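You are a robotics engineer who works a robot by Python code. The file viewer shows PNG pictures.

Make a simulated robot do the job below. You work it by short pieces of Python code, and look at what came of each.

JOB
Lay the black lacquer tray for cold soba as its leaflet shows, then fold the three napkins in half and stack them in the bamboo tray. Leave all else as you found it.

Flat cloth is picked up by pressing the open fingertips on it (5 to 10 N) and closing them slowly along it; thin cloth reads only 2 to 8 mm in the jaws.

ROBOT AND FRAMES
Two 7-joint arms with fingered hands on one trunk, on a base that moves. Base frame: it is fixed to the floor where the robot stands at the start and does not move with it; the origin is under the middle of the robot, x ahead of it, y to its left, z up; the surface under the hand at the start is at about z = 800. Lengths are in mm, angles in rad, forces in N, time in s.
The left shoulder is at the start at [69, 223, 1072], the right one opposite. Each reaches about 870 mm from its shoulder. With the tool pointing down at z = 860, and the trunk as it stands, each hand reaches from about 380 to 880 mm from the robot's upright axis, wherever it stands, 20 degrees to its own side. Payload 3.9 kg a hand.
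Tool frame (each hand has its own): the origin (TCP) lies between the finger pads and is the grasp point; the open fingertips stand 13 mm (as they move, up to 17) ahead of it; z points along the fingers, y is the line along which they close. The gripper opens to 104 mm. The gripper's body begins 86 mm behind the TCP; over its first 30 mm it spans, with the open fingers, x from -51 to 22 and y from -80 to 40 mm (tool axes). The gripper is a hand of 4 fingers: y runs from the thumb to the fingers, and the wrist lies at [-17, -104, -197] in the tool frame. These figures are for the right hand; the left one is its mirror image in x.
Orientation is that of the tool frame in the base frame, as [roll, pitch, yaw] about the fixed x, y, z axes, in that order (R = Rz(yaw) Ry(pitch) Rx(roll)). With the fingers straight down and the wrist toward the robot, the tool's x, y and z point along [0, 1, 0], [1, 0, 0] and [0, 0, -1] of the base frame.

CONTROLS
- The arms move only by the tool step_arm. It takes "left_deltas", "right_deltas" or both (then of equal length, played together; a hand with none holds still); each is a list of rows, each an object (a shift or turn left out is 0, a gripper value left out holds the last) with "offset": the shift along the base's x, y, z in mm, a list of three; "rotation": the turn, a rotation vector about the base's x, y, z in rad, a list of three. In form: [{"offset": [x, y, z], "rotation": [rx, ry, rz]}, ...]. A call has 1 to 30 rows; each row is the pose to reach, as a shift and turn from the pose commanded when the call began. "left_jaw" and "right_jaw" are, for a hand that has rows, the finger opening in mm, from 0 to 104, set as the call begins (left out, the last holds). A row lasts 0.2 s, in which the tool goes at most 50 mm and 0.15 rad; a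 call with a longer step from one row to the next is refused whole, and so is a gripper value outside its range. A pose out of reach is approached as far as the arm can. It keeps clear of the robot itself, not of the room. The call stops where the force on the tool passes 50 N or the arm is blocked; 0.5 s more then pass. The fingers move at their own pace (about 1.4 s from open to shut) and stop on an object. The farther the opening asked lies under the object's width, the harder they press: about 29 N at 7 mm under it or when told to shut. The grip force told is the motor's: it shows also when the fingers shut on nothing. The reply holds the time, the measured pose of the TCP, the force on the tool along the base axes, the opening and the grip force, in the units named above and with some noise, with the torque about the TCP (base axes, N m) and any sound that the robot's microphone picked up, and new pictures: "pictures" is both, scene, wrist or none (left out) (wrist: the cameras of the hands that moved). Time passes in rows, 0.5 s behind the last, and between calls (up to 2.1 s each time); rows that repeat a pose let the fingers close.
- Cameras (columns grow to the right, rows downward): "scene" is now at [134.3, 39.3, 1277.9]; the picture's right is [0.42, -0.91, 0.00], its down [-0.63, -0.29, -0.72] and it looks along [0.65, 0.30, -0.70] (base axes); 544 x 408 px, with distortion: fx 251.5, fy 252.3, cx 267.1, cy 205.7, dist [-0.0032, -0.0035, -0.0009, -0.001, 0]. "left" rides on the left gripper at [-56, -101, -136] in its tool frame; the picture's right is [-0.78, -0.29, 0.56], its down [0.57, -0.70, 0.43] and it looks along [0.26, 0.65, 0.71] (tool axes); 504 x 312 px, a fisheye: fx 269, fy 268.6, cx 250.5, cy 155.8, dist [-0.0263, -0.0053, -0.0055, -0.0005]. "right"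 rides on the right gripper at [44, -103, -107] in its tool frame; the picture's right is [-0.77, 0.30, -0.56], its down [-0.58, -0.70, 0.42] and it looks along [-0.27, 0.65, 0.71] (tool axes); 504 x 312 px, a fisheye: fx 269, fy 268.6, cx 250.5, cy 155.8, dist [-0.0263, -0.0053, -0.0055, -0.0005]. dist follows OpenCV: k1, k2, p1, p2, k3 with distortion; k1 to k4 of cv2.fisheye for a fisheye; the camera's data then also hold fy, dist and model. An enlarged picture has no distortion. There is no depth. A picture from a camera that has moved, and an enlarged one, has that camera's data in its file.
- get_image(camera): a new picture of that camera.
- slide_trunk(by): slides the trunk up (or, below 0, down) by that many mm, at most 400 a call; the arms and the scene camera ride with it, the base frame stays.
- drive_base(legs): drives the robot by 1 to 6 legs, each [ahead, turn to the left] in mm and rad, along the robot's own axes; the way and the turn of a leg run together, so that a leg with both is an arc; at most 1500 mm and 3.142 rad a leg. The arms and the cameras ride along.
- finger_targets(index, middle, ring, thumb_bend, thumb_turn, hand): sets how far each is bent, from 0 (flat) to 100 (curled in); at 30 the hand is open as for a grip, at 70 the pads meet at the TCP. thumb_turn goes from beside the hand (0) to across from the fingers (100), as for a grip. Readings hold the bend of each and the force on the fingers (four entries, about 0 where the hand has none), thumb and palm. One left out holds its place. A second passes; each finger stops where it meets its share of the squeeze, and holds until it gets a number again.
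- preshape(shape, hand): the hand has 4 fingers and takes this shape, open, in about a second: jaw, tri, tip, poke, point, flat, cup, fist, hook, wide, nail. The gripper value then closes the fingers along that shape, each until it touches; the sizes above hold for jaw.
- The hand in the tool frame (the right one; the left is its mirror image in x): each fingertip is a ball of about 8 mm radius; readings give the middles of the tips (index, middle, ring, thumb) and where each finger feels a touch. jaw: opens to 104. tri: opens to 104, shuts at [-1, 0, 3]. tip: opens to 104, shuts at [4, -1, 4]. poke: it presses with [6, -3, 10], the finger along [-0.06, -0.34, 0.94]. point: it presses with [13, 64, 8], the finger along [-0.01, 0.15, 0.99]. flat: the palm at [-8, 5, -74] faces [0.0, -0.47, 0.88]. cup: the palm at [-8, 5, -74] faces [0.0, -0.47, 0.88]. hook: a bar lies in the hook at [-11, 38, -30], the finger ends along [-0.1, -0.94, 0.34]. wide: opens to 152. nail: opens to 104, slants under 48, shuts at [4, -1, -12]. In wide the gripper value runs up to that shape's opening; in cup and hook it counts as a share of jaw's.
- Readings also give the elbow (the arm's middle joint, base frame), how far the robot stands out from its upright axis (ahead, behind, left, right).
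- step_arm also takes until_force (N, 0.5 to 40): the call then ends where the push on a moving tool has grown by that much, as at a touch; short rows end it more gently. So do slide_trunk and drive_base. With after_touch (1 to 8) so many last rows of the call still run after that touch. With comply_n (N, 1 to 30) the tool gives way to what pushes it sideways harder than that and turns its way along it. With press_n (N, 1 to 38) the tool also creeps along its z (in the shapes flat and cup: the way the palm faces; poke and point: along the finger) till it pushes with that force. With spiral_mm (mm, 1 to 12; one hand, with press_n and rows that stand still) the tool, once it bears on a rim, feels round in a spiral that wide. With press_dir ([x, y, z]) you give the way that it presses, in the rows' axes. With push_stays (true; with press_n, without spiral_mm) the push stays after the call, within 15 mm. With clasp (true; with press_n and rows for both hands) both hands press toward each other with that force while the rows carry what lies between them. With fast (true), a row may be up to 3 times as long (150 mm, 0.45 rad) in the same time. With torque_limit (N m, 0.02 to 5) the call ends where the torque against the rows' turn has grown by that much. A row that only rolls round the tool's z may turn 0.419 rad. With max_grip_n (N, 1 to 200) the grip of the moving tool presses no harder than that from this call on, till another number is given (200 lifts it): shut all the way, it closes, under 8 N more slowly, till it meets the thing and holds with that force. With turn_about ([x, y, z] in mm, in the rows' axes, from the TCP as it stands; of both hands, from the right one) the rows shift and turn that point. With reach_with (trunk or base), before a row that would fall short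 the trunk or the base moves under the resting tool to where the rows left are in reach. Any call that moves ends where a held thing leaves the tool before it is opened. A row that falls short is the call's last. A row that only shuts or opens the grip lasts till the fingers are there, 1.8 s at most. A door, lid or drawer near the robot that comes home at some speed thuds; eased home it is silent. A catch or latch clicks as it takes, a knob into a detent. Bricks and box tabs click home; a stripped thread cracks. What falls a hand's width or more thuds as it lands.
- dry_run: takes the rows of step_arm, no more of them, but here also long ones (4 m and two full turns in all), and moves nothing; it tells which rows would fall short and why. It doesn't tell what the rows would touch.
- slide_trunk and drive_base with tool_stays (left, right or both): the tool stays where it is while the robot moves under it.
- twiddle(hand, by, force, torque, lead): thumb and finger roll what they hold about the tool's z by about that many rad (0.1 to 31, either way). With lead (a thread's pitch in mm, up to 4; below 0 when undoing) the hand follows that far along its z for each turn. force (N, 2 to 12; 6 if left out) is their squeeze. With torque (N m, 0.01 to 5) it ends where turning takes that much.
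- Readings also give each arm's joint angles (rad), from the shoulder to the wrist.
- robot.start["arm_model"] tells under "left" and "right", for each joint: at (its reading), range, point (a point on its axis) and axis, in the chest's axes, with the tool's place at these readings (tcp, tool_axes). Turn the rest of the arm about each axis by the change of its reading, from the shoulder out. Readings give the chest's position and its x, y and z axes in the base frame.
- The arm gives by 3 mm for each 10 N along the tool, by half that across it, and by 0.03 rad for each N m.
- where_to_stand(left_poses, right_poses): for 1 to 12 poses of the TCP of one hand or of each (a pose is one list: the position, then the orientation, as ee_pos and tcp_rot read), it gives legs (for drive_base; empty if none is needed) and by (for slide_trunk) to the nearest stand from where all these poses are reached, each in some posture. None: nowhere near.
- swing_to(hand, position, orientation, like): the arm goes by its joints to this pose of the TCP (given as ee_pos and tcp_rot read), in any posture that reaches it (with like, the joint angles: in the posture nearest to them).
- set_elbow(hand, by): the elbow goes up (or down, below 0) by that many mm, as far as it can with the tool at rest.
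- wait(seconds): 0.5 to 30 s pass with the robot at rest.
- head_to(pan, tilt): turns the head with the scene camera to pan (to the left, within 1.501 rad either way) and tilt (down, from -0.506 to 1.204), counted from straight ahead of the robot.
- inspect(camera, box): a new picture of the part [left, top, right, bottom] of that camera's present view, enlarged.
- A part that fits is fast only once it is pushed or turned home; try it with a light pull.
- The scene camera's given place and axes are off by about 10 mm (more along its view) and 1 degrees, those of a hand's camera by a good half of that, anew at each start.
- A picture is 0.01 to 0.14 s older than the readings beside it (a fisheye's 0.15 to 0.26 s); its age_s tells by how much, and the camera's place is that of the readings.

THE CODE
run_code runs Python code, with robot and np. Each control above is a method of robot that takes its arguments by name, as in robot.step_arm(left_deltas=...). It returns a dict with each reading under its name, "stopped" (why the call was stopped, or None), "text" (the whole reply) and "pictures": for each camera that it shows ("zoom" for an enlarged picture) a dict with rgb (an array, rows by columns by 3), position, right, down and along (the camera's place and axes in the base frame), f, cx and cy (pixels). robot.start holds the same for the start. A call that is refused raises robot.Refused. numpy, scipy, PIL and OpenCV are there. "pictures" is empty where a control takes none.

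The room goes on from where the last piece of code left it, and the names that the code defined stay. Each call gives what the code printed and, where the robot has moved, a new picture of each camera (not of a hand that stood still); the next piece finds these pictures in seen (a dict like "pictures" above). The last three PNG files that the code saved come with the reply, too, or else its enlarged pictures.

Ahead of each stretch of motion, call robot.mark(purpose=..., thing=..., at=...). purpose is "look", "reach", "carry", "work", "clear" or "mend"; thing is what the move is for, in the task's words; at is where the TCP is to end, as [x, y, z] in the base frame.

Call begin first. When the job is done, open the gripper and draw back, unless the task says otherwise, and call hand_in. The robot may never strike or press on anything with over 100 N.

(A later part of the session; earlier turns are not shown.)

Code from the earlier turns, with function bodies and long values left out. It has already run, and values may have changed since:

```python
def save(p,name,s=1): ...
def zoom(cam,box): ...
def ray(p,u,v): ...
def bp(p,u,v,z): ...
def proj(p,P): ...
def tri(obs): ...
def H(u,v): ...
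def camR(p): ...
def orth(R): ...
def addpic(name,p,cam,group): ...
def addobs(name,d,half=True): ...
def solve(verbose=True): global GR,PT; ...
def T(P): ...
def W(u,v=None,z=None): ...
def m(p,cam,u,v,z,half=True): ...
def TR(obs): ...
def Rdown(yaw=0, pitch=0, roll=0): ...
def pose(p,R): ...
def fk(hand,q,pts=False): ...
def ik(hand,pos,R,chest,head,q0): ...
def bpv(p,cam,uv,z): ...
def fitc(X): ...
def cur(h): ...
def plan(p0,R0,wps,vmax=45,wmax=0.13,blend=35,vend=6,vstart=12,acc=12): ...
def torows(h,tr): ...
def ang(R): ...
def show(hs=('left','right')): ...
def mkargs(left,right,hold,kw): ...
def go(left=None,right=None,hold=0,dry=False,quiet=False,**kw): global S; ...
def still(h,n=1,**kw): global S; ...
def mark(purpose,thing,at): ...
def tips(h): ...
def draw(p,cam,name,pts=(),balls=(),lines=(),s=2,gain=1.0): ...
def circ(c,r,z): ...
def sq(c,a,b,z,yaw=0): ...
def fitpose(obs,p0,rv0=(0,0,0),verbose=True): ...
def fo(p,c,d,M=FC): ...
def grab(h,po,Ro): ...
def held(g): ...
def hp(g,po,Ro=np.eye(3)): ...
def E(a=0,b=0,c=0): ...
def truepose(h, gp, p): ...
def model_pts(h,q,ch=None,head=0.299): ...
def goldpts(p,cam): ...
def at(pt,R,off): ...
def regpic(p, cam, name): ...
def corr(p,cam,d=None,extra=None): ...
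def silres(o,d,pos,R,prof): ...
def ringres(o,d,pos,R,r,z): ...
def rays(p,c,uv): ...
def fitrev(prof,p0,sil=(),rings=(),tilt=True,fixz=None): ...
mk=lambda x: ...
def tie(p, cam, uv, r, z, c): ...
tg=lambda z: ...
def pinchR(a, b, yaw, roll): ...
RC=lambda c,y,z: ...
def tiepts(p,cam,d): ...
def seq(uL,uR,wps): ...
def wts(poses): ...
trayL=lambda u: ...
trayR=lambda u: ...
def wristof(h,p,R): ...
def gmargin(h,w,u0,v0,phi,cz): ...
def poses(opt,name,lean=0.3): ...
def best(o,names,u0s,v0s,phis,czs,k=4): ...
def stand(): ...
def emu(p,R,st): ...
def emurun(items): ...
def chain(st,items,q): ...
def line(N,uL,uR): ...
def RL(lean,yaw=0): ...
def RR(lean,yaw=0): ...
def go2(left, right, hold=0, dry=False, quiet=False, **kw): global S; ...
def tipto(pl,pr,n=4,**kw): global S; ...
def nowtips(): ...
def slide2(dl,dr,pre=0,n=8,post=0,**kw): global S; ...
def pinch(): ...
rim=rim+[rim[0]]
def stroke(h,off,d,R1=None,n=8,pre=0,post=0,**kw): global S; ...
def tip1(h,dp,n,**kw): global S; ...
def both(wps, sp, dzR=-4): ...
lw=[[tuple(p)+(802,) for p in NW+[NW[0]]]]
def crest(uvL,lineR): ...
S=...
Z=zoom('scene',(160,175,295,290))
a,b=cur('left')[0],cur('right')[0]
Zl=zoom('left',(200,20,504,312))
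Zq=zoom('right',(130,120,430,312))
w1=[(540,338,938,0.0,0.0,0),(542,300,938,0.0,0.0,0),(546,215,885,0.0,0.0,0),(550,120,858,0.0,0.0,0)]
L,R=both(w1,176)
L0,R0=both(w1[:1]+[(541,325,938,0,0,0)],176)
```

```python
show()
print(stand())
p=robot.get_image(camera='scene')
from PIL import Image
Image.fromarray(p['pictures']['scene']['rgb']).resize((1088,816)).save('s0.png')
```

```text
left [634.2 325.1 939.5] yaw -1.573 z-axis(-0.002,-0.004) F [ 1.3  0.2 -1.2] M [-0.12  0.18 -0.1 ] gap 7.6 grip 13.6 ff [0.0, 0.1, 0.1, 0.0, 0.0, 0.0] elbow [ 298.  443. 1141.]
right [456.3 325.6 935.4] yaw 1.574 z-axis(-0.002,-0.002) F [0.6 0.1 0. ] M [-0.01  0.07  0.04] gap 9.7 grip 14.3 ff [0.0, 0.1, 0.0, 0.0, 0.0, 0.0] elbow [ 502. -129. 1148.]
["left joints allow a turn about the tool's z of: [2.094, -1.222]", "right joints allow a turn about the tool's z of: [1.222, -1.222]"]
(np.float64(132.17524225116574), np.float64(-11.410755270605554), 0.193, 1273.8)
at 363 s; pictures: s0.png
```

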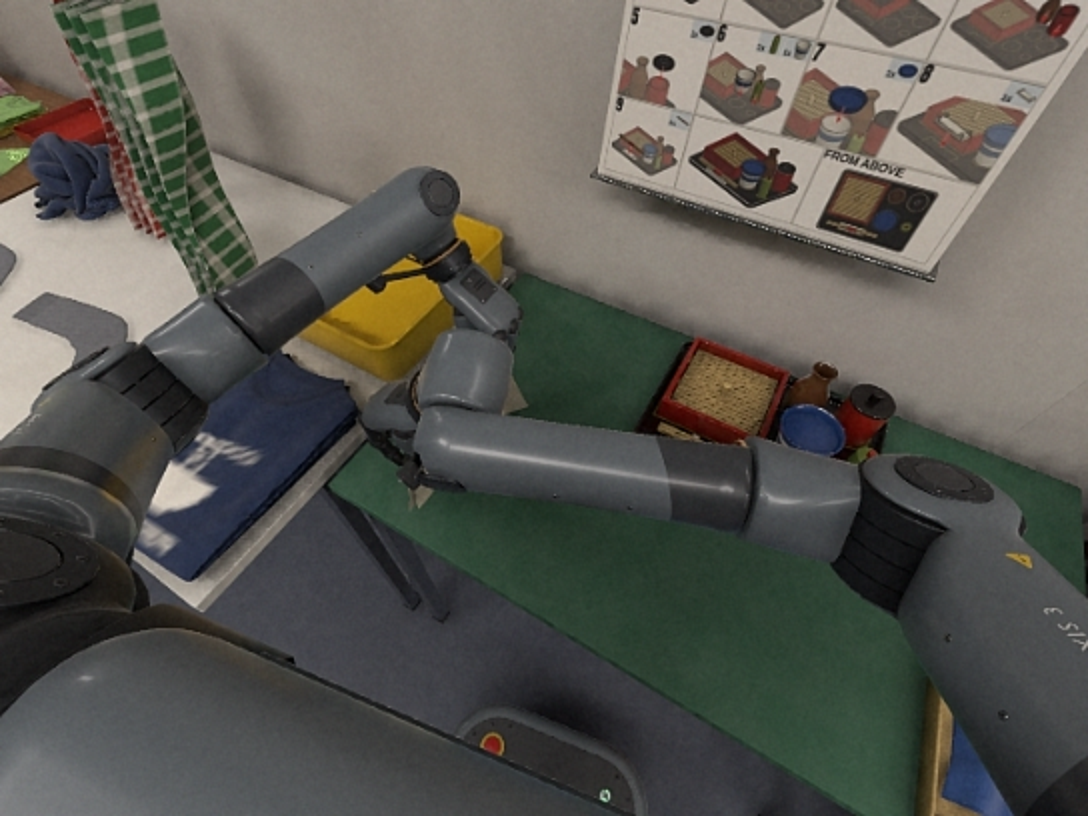

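```python
L,R=both([(542,300,938,0,0,0),(546,215,885,0,0,0),(550,120,858,0,0,0)],178)
go2(L,R,dry=True,vmax=25,vstart=8,acc=6,vend=5,blend=20)
for c in ('left','right'):
    p=robot.get_image(camera=c)
    Image.fromarray(p['pictures'][c]['rgb']).resize((1008,624)).save(c+'0.png')
```

```text
12 rows ['every row is in reach']
at 363 s; pictures: scene, left0.png, right0.png
```

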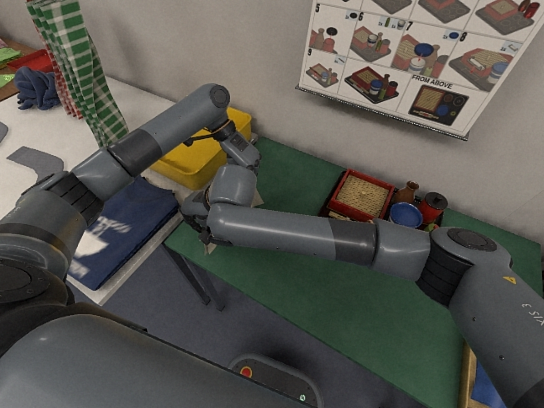

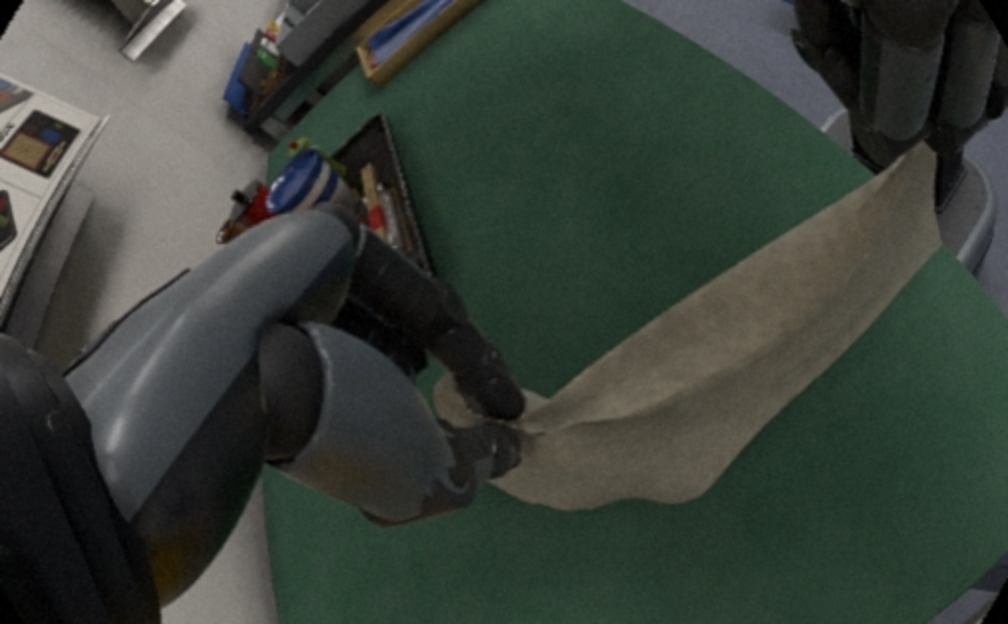

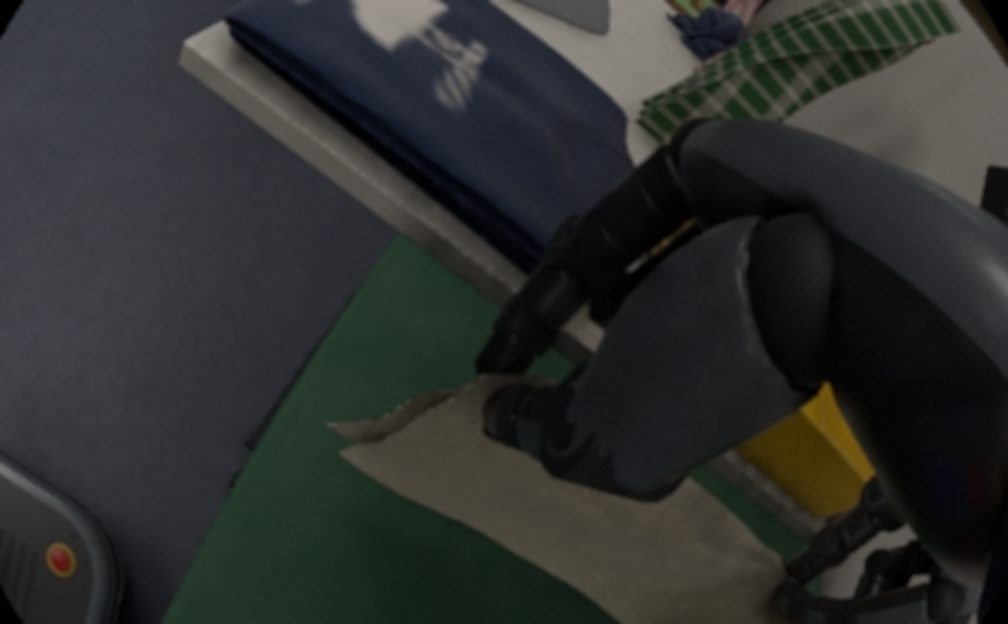

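```python
mark('carry','white napkin',(550,120,858))
go2(L,R,vmax=25,vstart=8,acc=6,vend=5,blend=20)
z=zoom('scene',(170,150,330,290))
Image.fromarray(z['rgb']).save('z.png')
```

```text
left [642.8 120.2 858.9] yaw -1.571 z-axis(0.000,0.008) F [ 1.1  0.1 -0.5] M [-0.03  0.14 -0.08] gap 7.6 grip 14.0 ff [0.0, 0.0, 0.0, 0.0, 0.1, 0.0] elbow [ 338.  365. 1088.]
right [464.  121.4 855.6] yaw 1.567 z-axis(0.005,0.002) F [ 0.1 -0.1 -0.1] M [0.02 0.02 0.  ] gap 9.4 grip 13.7 ff [0.0, 0.0, 0.0, 0.0, 0.0, 0.1] elbow [ 481. -325. 1131.]
["left joints allow a turn about the tool's z of: [2.443, -1.222]", "right joints allow a turn about the tool's z of: [2.094, -1.396]"]
at 366 s; pictures: scene, right, left, z.png
```

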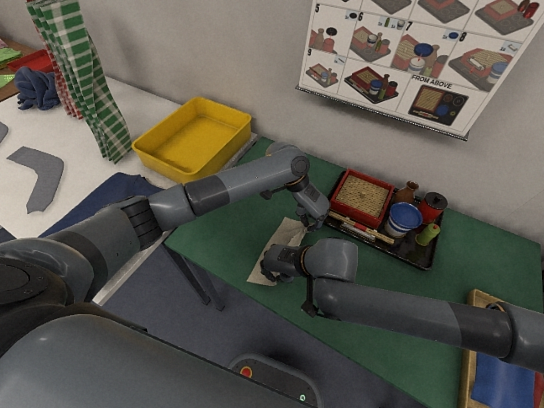

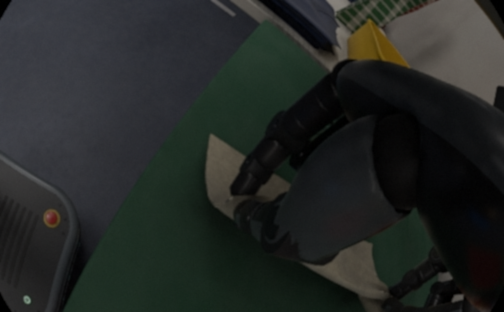

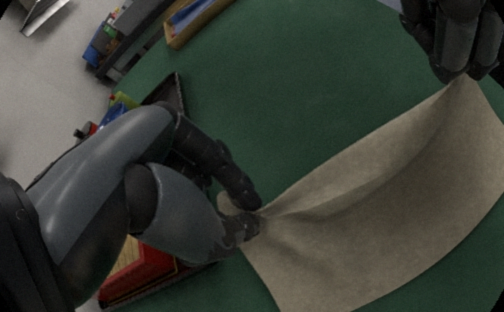

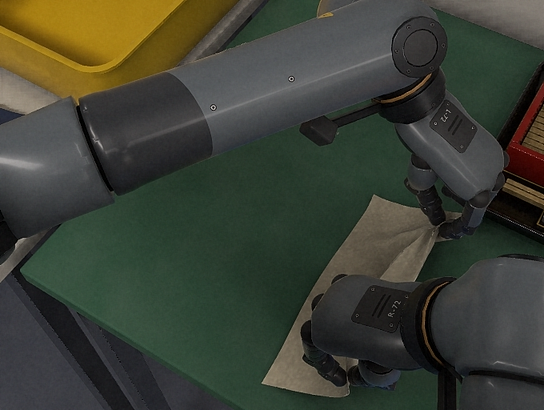

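```python
z=zoom('scene',(235,200,335,295))
a=np.clip(z['rgb'].astype(float)*1.5,0,255).astype('uint8')
Image.fromarray(a).resize((a.shape[1]*2,a.shape[0]*2),Image.LANCZOS).save('z.png')
z2=zoom('right',(170,110,410,312))
a=np.clip(z2['rgb'].astype(float)*2,0,255).astype('uint8')
Image.fromarray(a).resize((a.shape[1]*2,a.shape[0]*2),Image.LANCZOS).save('z2.png')
z3=zoom('left',(200,60,504,312))
a=np.clip(z3['rgb'].astype(float)*1.6,0,255).astype('uint8')
Image.fromarray(a).resize((a.shape[1]*2,a.shape[0]*2),Image.LANCZOS).save('z3.png')
print(z['rgb'].shape,z2['rgb'].shape,z3['rgb'].shape)
```

```text
(410, 544, 3) (504, 504, 3) (504, 504, 3)
at 366 s; pictures: z.png, z2.png, z3.png
```

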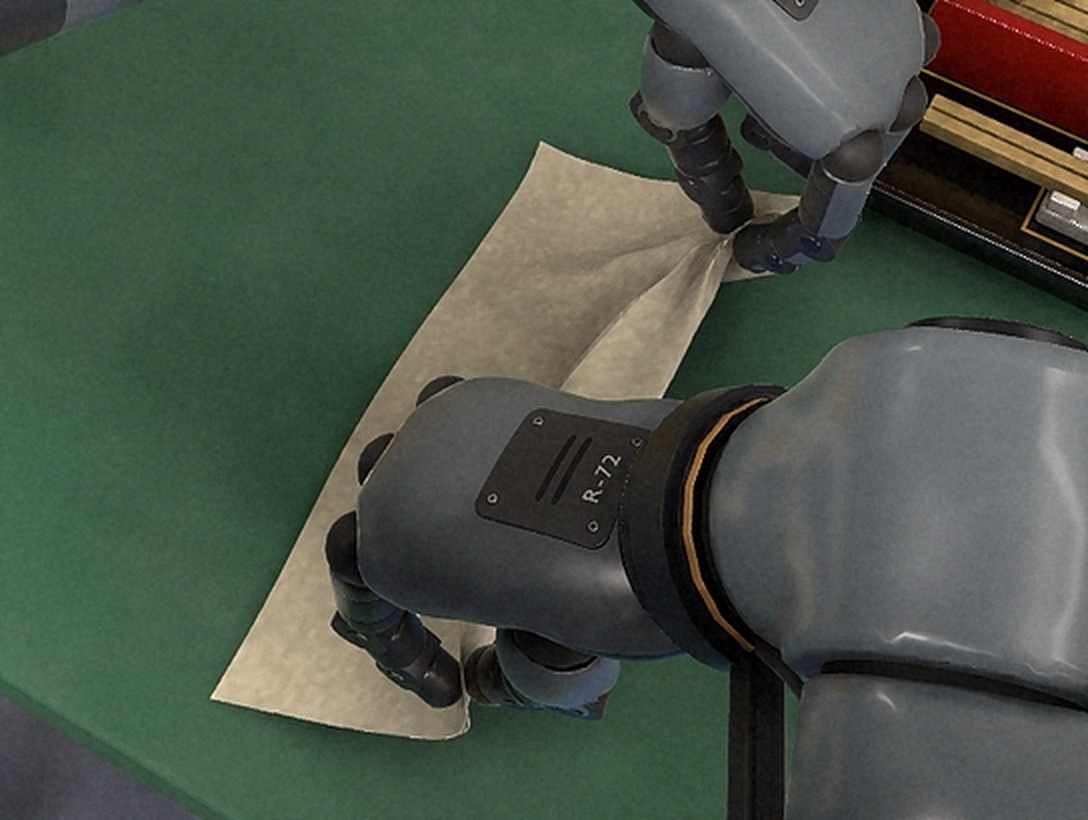

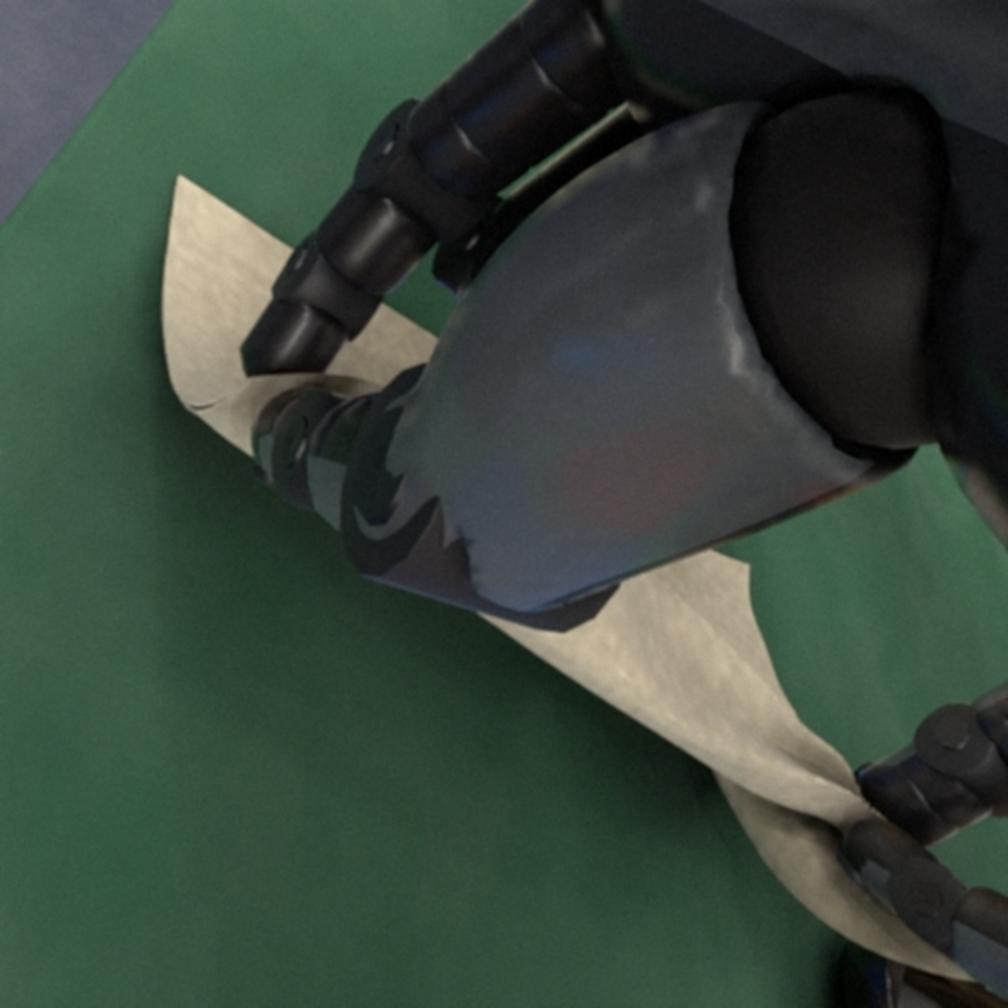

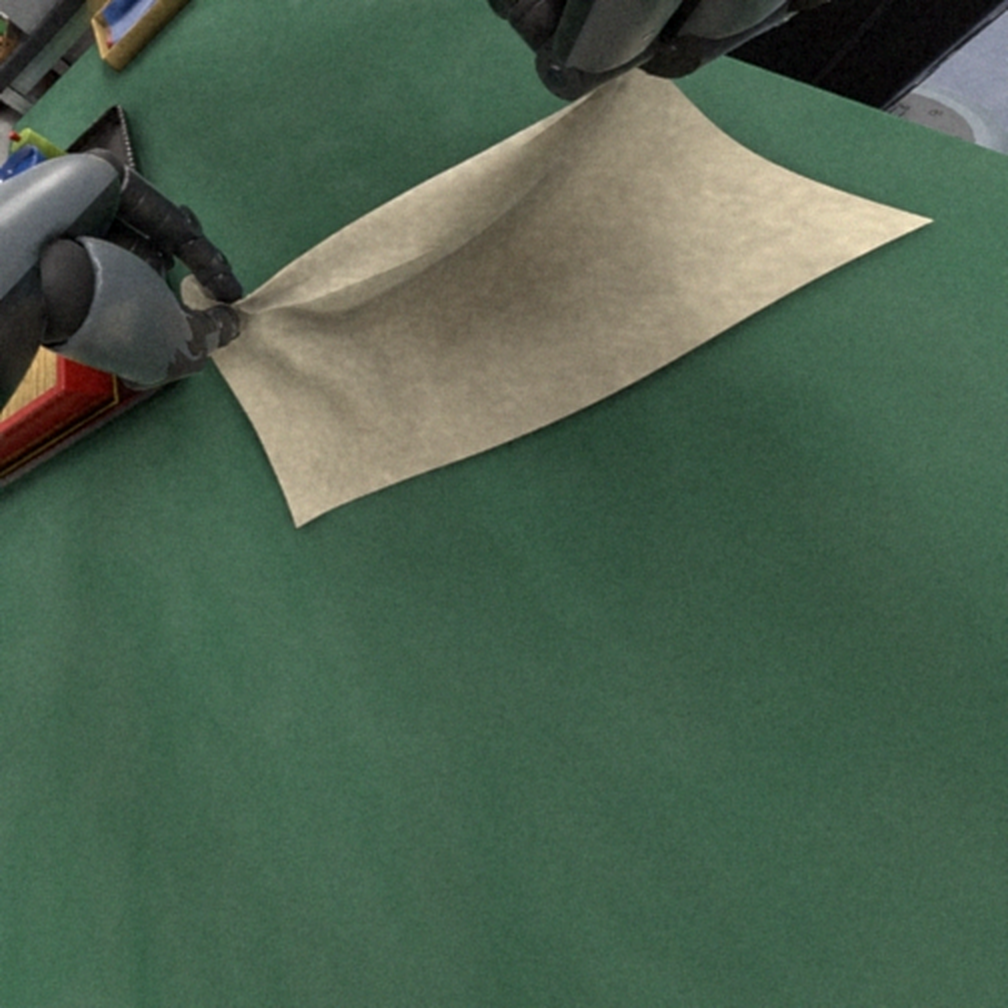

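```python
print('far corner',m(z,'scene',541,142,803),'near',m(z,'scene',211,697,803))
print('far L cam',m(z3,'left',297,527,803),'near',m(z3,'left',933,220,803))
print('near R cam',m(z2,'right',179,175,803),'far',m(z2,'right',749,566,803))
print(pinch())
```

```text
far corner [667.8 207.1 803. ] near [430.6 198.6 803. ]
far L cam [668.7 208.6 803. ] near [432.8 200.6 803. ]
near R cam [430.9 190.8 803. ] far [666.6 201.3 803. ]
[array([638.312, 119.87 , 857.698]), array([460.504, 120.431, 854.081])]
at 366 s; pictures: none, as the robot has not moved
```

```python
mark('carry','white napkin',(550,120,858))
S=robot.drive_base(legs=[[0,-0.84]],tool_stays='both')
print(S['stopped']); show(); print(stand()); print(pinch())
```

```text
None
left [643.3 119.8 858.9] yaw -1.567 z-axis(0.005,0.007) F [ 0.7 -0.6 -0.6] M [ 0.04  0.08 -0.07] gap 7.6 grip 14.1 ff [0.0, 0.1, 0.0, 0.1, 0.0, 0.0] elbow [ 393.  398. 1209.]
right [464.4 120.9 854.9] yaw 1.564 z-axis(0.000,0.000) F [ 0.2 -0.4  0. ] M [ 0.04  0.01 -0.01] gap 9.4 grip 13.9 ff [0.0, 0.1, 0.0, 0.1, 0.0, 0.0] elbow [ 322. -284. 1148.]
(np.float64(130.74271106405166), np.float64(-13.690635617892552), -0.6539999999999999, 1273.8)
[array([638.834, 119.483, 857.676]), array([460.854, 119.911, 853.4  ])]
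at 374 s; pictures: scene
```

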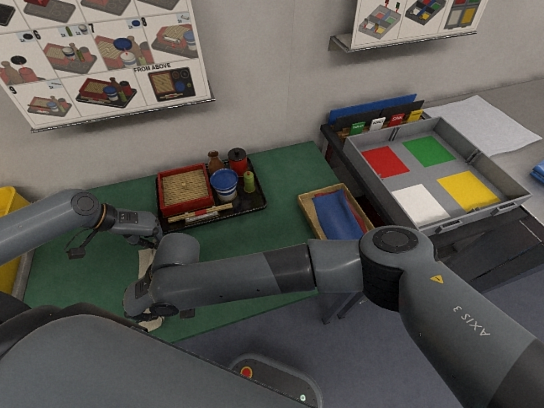

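```python
L1,R1=both([(556,-120,860,0,0.01,0),(562,-235,852,0.05,0.02,-0.05)],178)
go2(L1,R1,dry=True,vmax=28,vstart=8,acc=6,vend=6,blend=20)
La,Ra=both([(556,-120,860,0,0.01,0),(562,-235,856,0.05,0.02,-0.05),(565,-300,872,0.14,0.024,-0.1),(569,-418,880,0.25,0.024,-0.2),(569,-450,846,0.28,0.024,-0.22)],178)
go2(La,Ra,dry=True,vmax=24,vstart=8,acc=6,vend=4,blend=20)
zt=zoom('scene',(285,170,400,285))
draw(zt,'scene','zt.png',pts=[(u,v,812) for u in (450,688) for v in (-355,-465)],gain=1.3)
```

```text
17 rows ['every row is in reach']
28 rows ['every row is in reach']
at 374 s; pictures: scene, zt.png
```

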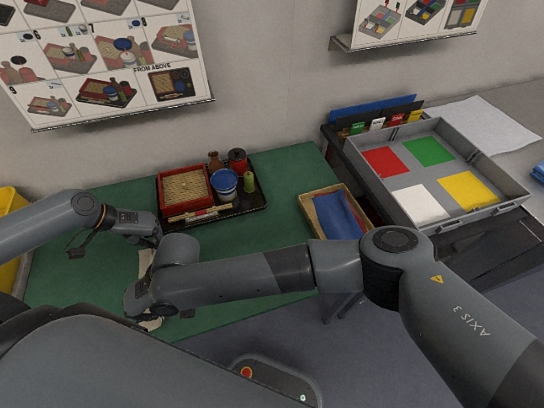

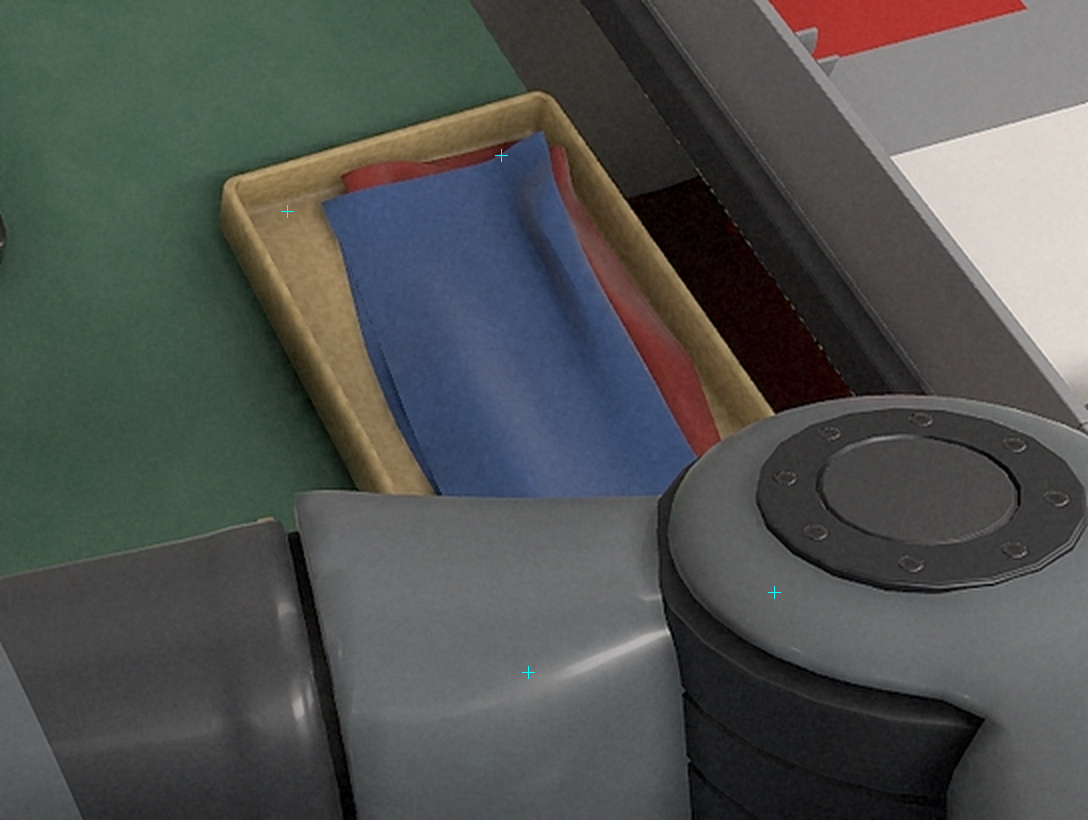

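```python
print(rim)
print('far-left rim',m(zt,'scene',229,182,829),'far-right rim',m(zt,'scene',541,95,829))
print('blue far free corner',m(zt,'scene',323,203,814),'blue edge mid',m(zt,'scene',432,492,812),'blue fold far',m(zt,'scene',543,133,825),'fold mid',m(zt,'scene',695,455,818))
rr=np.array(rim,float)
if rr.shape[1]==2: rr=np.c_[rr,np.full(4,829.)]
draw(zt,'scene','zt.png',lines=[np.r_[rr,rr[:1]]],gain=1.3)
```

```text
[(np.float64(702.1), np.float64(-323.9), np.float64(829.0)), (np.float64(707.0), np.float64(-493.8), np.float64(829.0)), (np.float64(424.1), np.float64(-501.0), np.float64(829.0)), (np.float64(416.8), np.float64(-330.3), np.float64(829.0)), (np.float64(702.1), np.float64(-323.9), np.float64(829.0))]
far-left rim [ 700.8 -328.9  829. ] far-right rim [ 704. -490.  829.]
blue far free corner [ 686.3 -371.7  814. ] blue edge mid [ 533.8 -354.1  812. ] blue fold far [ 685.3 -482.2  825. ] fold mid [ 513.2 -464.   818. ]
at 374 s; pictures: zt.png
```

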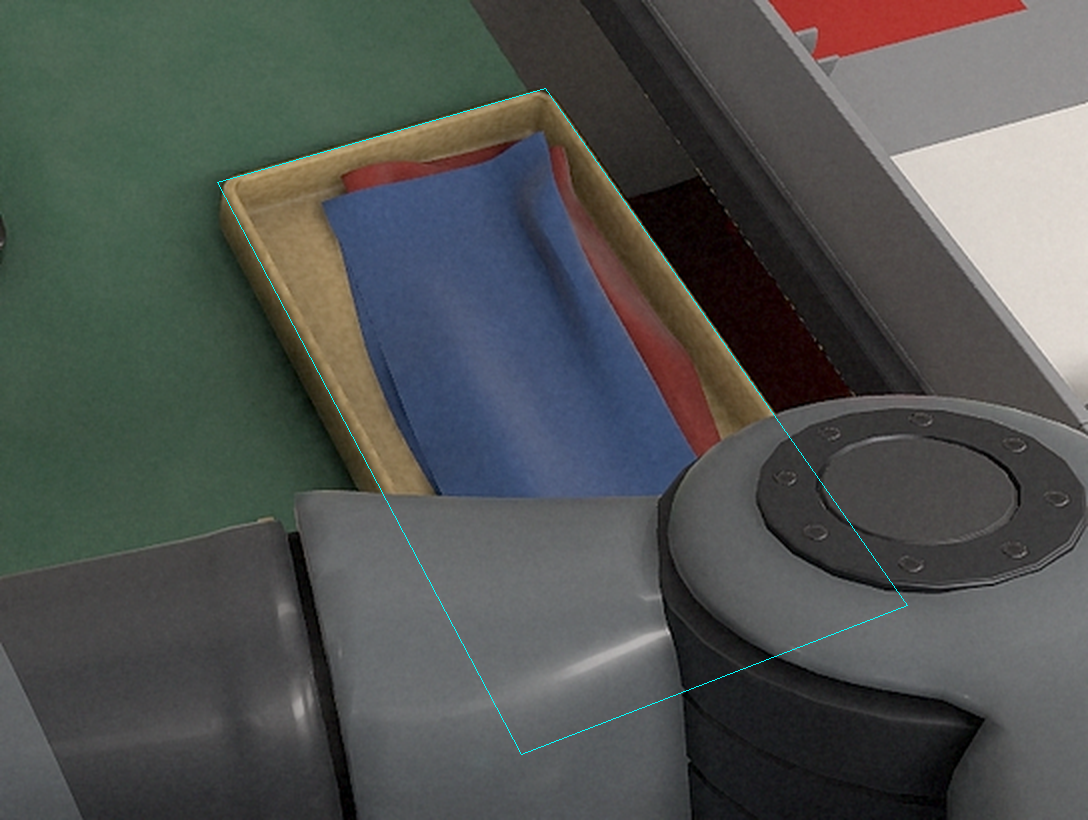

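```python
mark('carry','white napkin',(562,-235,852))
go2(L1,R1,vmax=28,vstart=8,acc=6,vend=6,blend=20)
z=zoom('scene',(200,190,340,320))
draw(z,'scene','z.png',gain=1.4)
z3=zoom('left',(200,40,504,312))
draw(z3,'left','z3.png',gain=1.5)
print(pinch())
```

```text
left [ 655.9 -232.6  853.2] yaw -1.551 z-axis(0.004,-0.049) F [ 0.7 -0.1 -0.3] M [-0.01  0.08 -0.06] gap 7.6 grip 14.2 ff [0.1, 0.0, 0.1, 0.0, 0.0, 0.0] elbow [ 519.  198. 1070.]
right [ 476.5 -235.7  849.6] yaw 1.547 z-axis(0.003,-0.051) F [ 0.2 -0.2  0. ] M [0.03 0.02 0.02] gap 9.4 grip 13.6 ff [0.0, 0.0, 0.0, 0.1, 0.0, 0.0] elbow [ 206. -481. 1195.]
["left joints allow a turn about the tool's z of: [3.142, -1.396]", "right joints allow a turn about the tool's z of: [3.142, -1.571]"]
[array([ 651.417, -233.081,  852.002]), array([ 472.982, -236.685,  848.139])]
at 379 s; pictures: scene, right, left, z.png, z3.png
```

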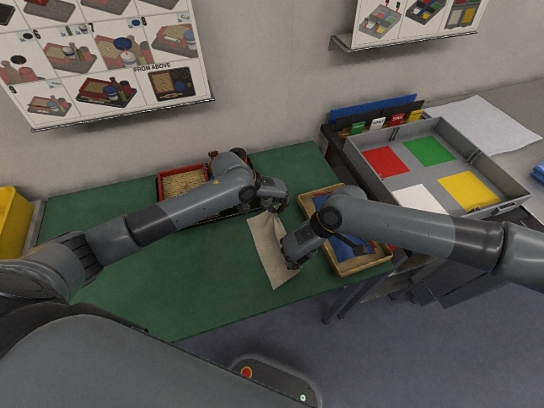

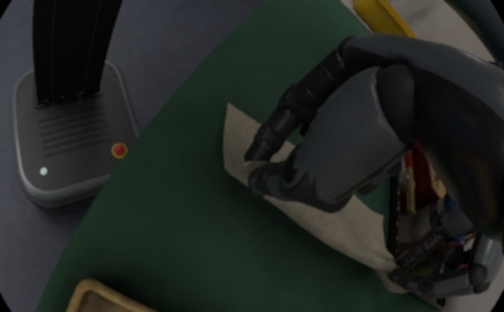

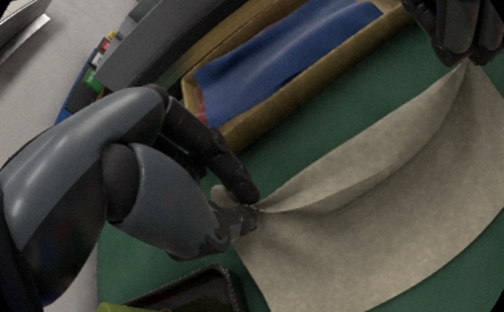

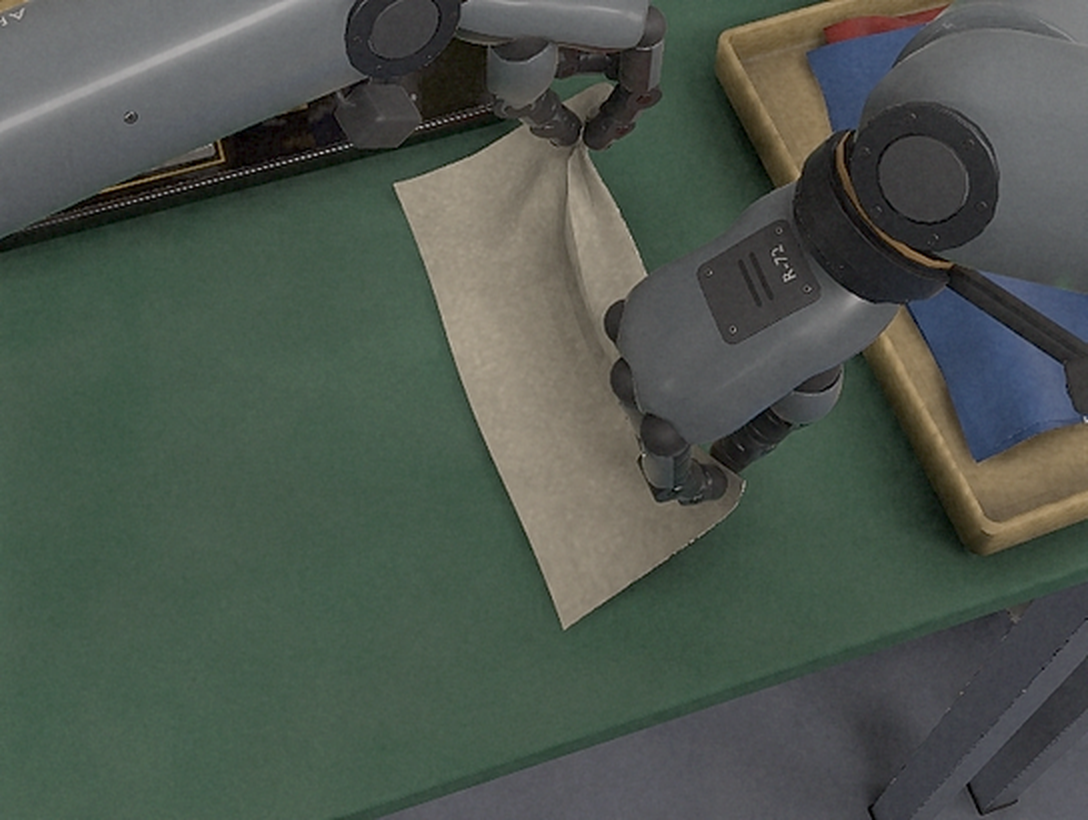

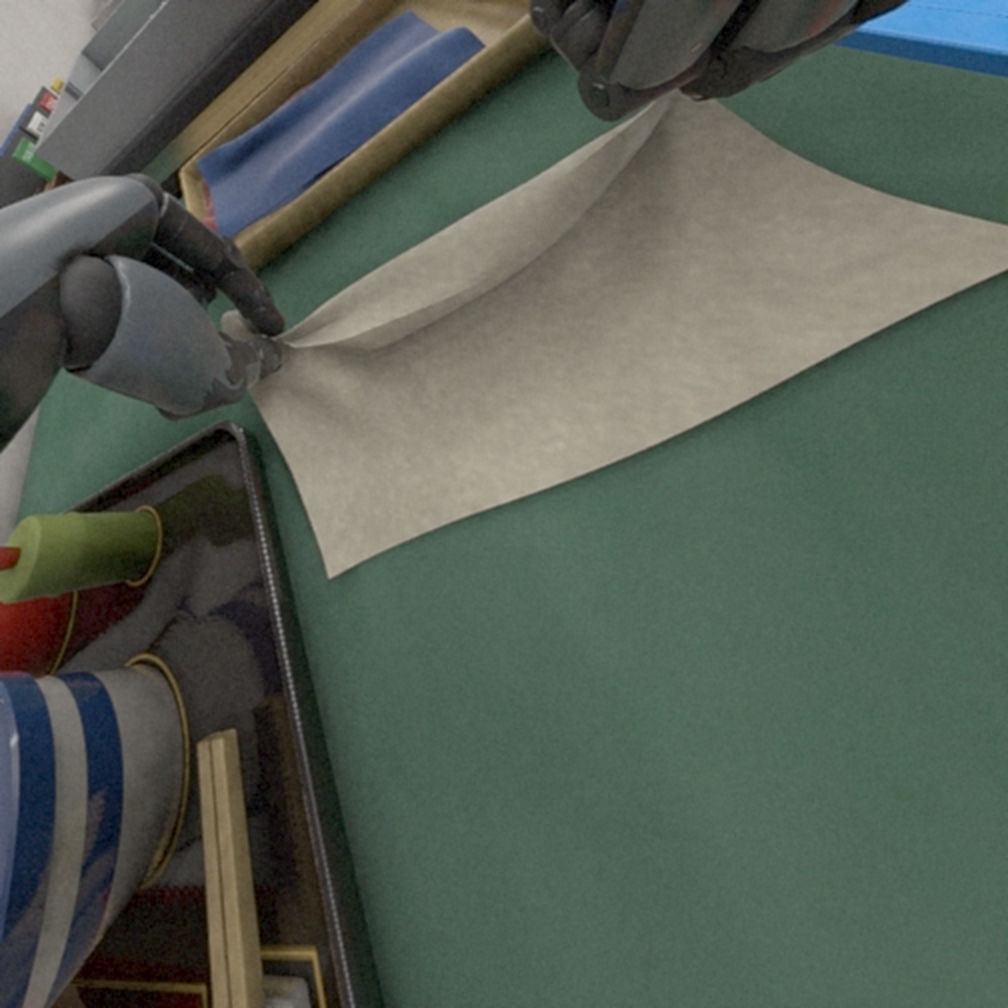

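```python
print('far',m(z,'scene',393,184,803),'near',m(z,'scene',565,629,803),'fold far',m(z,'scene',610,86,845),'fold near',m(z,'scene',745,485,838))
print('blue near free corner',m(z,'scene',977,462,812))
L2,R2=both([(565,-300,870,0.14,0.024,-0.1),(570,-418,877,0.25,0.024,-0.2),(570,-451,846,0.28,0.024,-0.22)],178)
go2(L2,R2,dry=True,vmax=20,vstart=8,acc=6,vend=4,blend=20)
```

```text
far [ 681.3 -144.4  803. ] near [ 443.5 -155.5  803. ] fold far [ 676.8 -256.9  845. ] fold near [ 467.1 -242.8  838. ]
blue near free corner [ 454.6 -351.4  812. ]
14 rows ['every row is in reach']
at 382 s; pictures: scene
```

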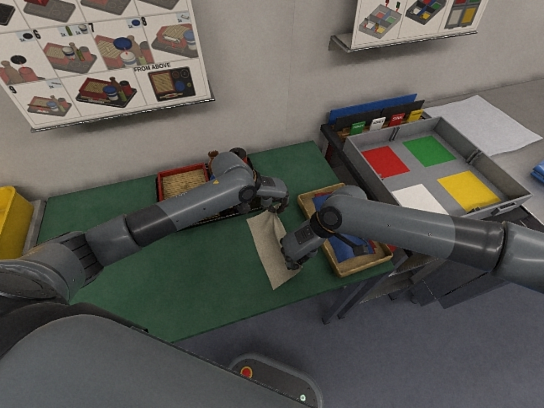

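```python
L2,R2=both([(565,-300,870,0.14,0.02,-0.1),(568,-418,877,0.25,0.015,-0.2),(568,-451,846,0.28,0.012,-0.21)],178)
go2(L2,R2,dry=True,vmax=20,vstart=8,acc=6,vend=4,blend=20)
mark('carry','white napkin',(568,-451,846))
go2(L2,R2,vmax=20,vstart=8,acc=6,vend=4,blend=20)
print(S['stopped'],pinch())
z=zoom('scene',(285,170,400,285))
draw(z,'scene','z.png',gain=1.4)
z3=zoom('left',(180,30,504,312))
draw(z3,'left','z3.png',gain=1.5)
z2=zoom('right',(130,60,420,312))
draw(z2,'right','z2.png',gain=1.6)
```

```text
14 rows ['every row is in reach']
left [ 661.  -449.7  847.1] yaw -1.560 z-axis(-0.002,-0.277) F [ 0.6 -0.5 -0.4] M [ 0.02  0.06 -0.09] gap 7.6 grip 14.1 ff [0.0, 0.1, 0.0, 0.0, 0.1, 0.1] elbow [ 519.   12. 1078.]
right [ 483.2 -451.7  843.2] yaw 1.363 z-axis(-0.060,-0.268) F [ 0.4 -0.1  0.1] M [0.04 0.05 0.01] gap 9.4 grip 14.1 ff [0.0, 0.0, 0.0, 0.0, 0.1, 0.0] elbow [ 176. -504. 1221.]
["left joints allow a turn about the tool's z of: [0.524, -1.047]", "right joints allow a turn about the tool's z of: [3.491, -1.222]"]
None [array([ 656.499, -450.356,  846.053]), array([ 479.469, -452.292,  842.042])]
at 390 s; pictures: scene, right, left, z.png, z3.png, z2.png
```

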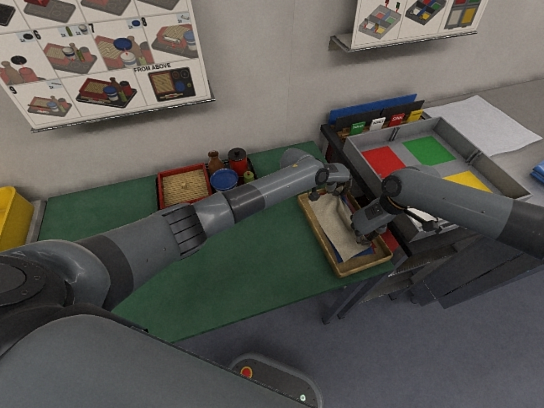

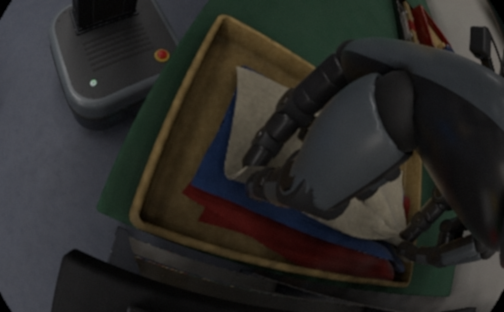

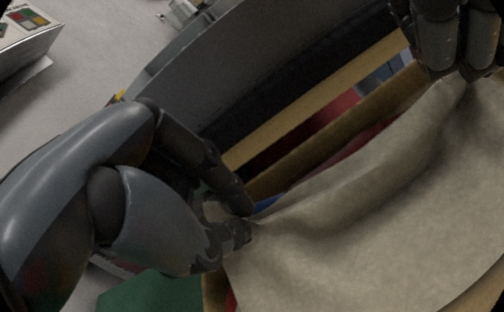

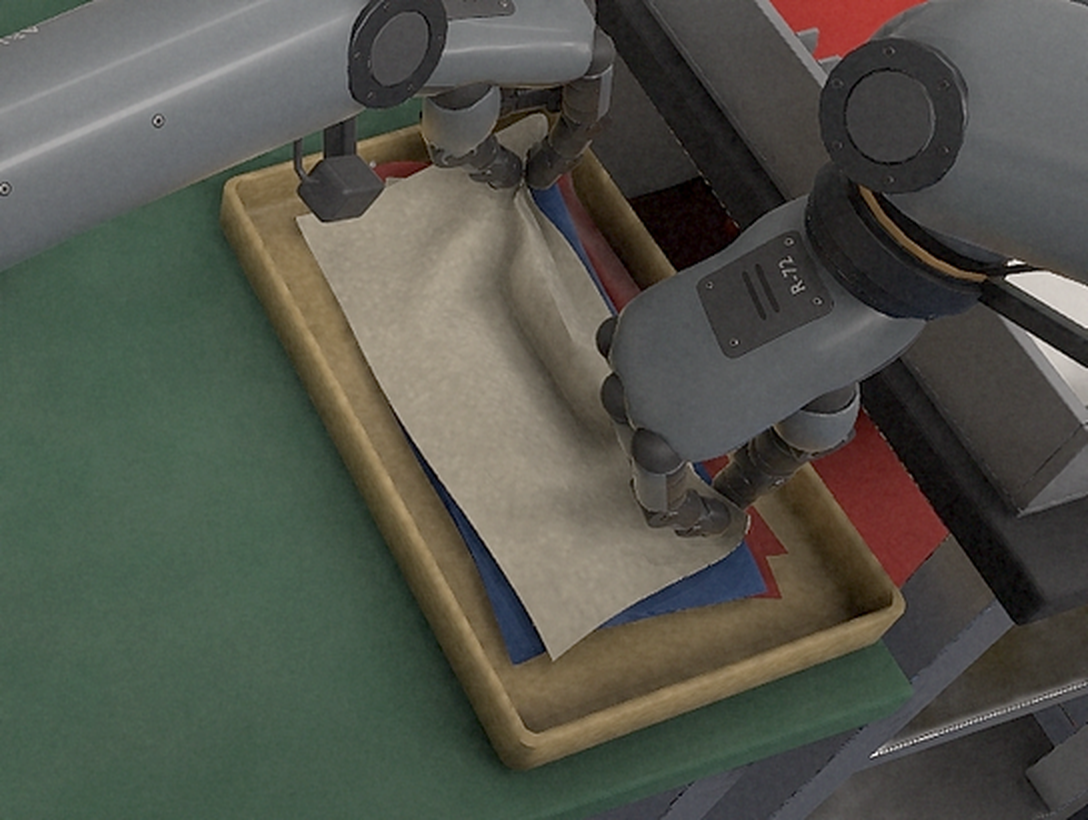

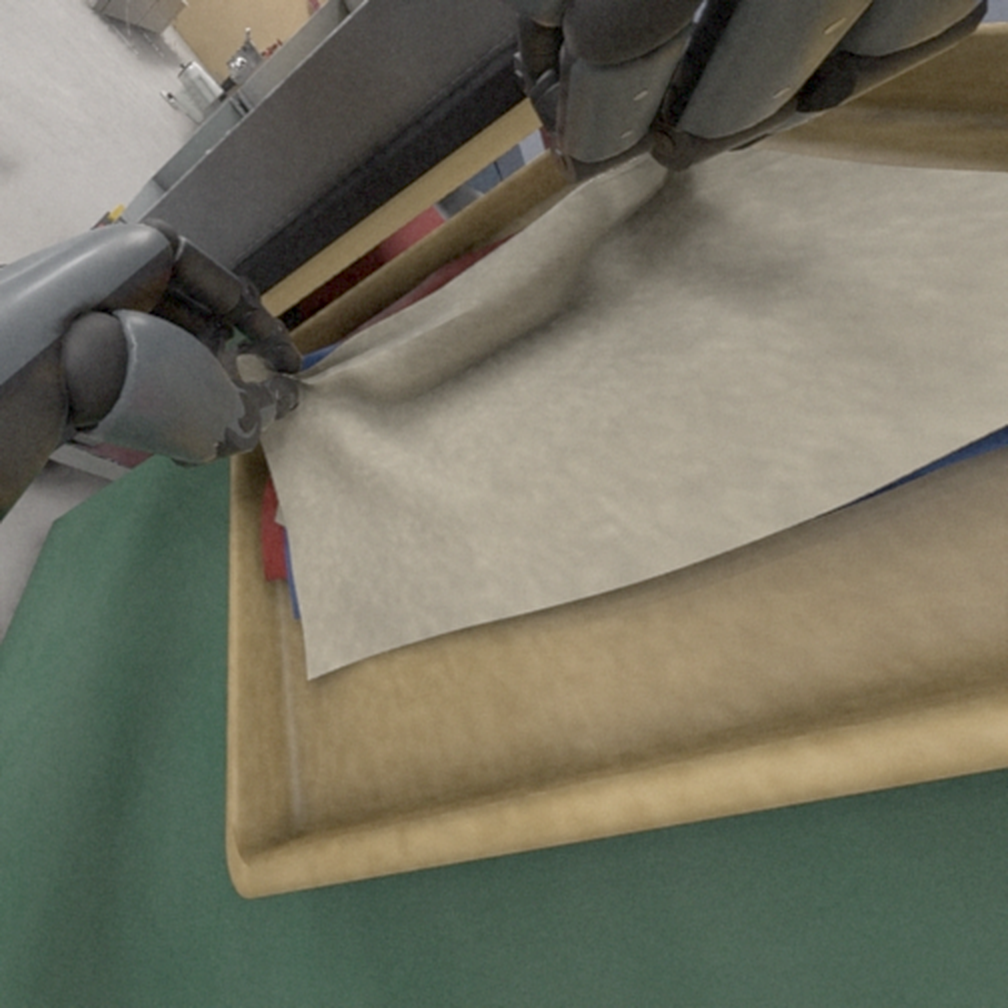

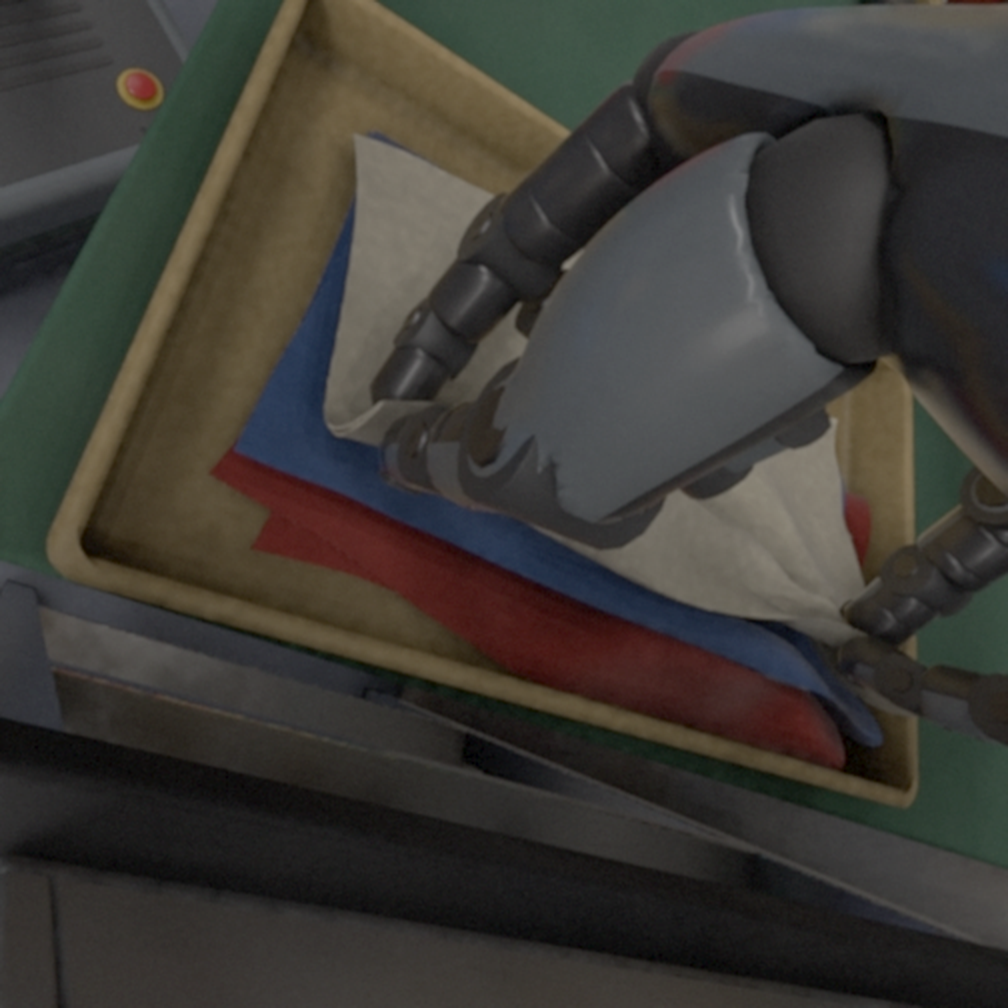

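```python
print('tip L',m(z3,'left',277,522,815),'top corner',m(z3,'left',308,680,812),'blue',m(z3,'left',297,618,812),'red',m(z3,'left',266,580,809))
print('tip S',m(z,'scene',373,163,815),'top corner',m(z,'scene',297,217,812),'near',m(z,'scene',553,660,814))
za=zoom('left',(220,200,320,300))
draw(za,'left','za.png',gain=1.6)
zb=zoom('scene',(305,185,350,220))
draw(zb,'scene','zb.png',gain=1.4)
zc=zoom('right',(320,140,430,270))
draw(zc,'right','zc.png',gain=1.9)
```

```text
tip L [ 692.3 -402.8  815. ] top corner [ 686.2 -354.3  812. ] blue [ 688.4 -370.1  812. ] red [ 705.3 -386.1  809. ]
tip S [ 700.4 -403.2  815. ] top corner [ 683.9 -357.6  812. ] near [ 451.2 -365.6  814. ]
at 394 s; pictures: za.png, zb.png, zc.png
```

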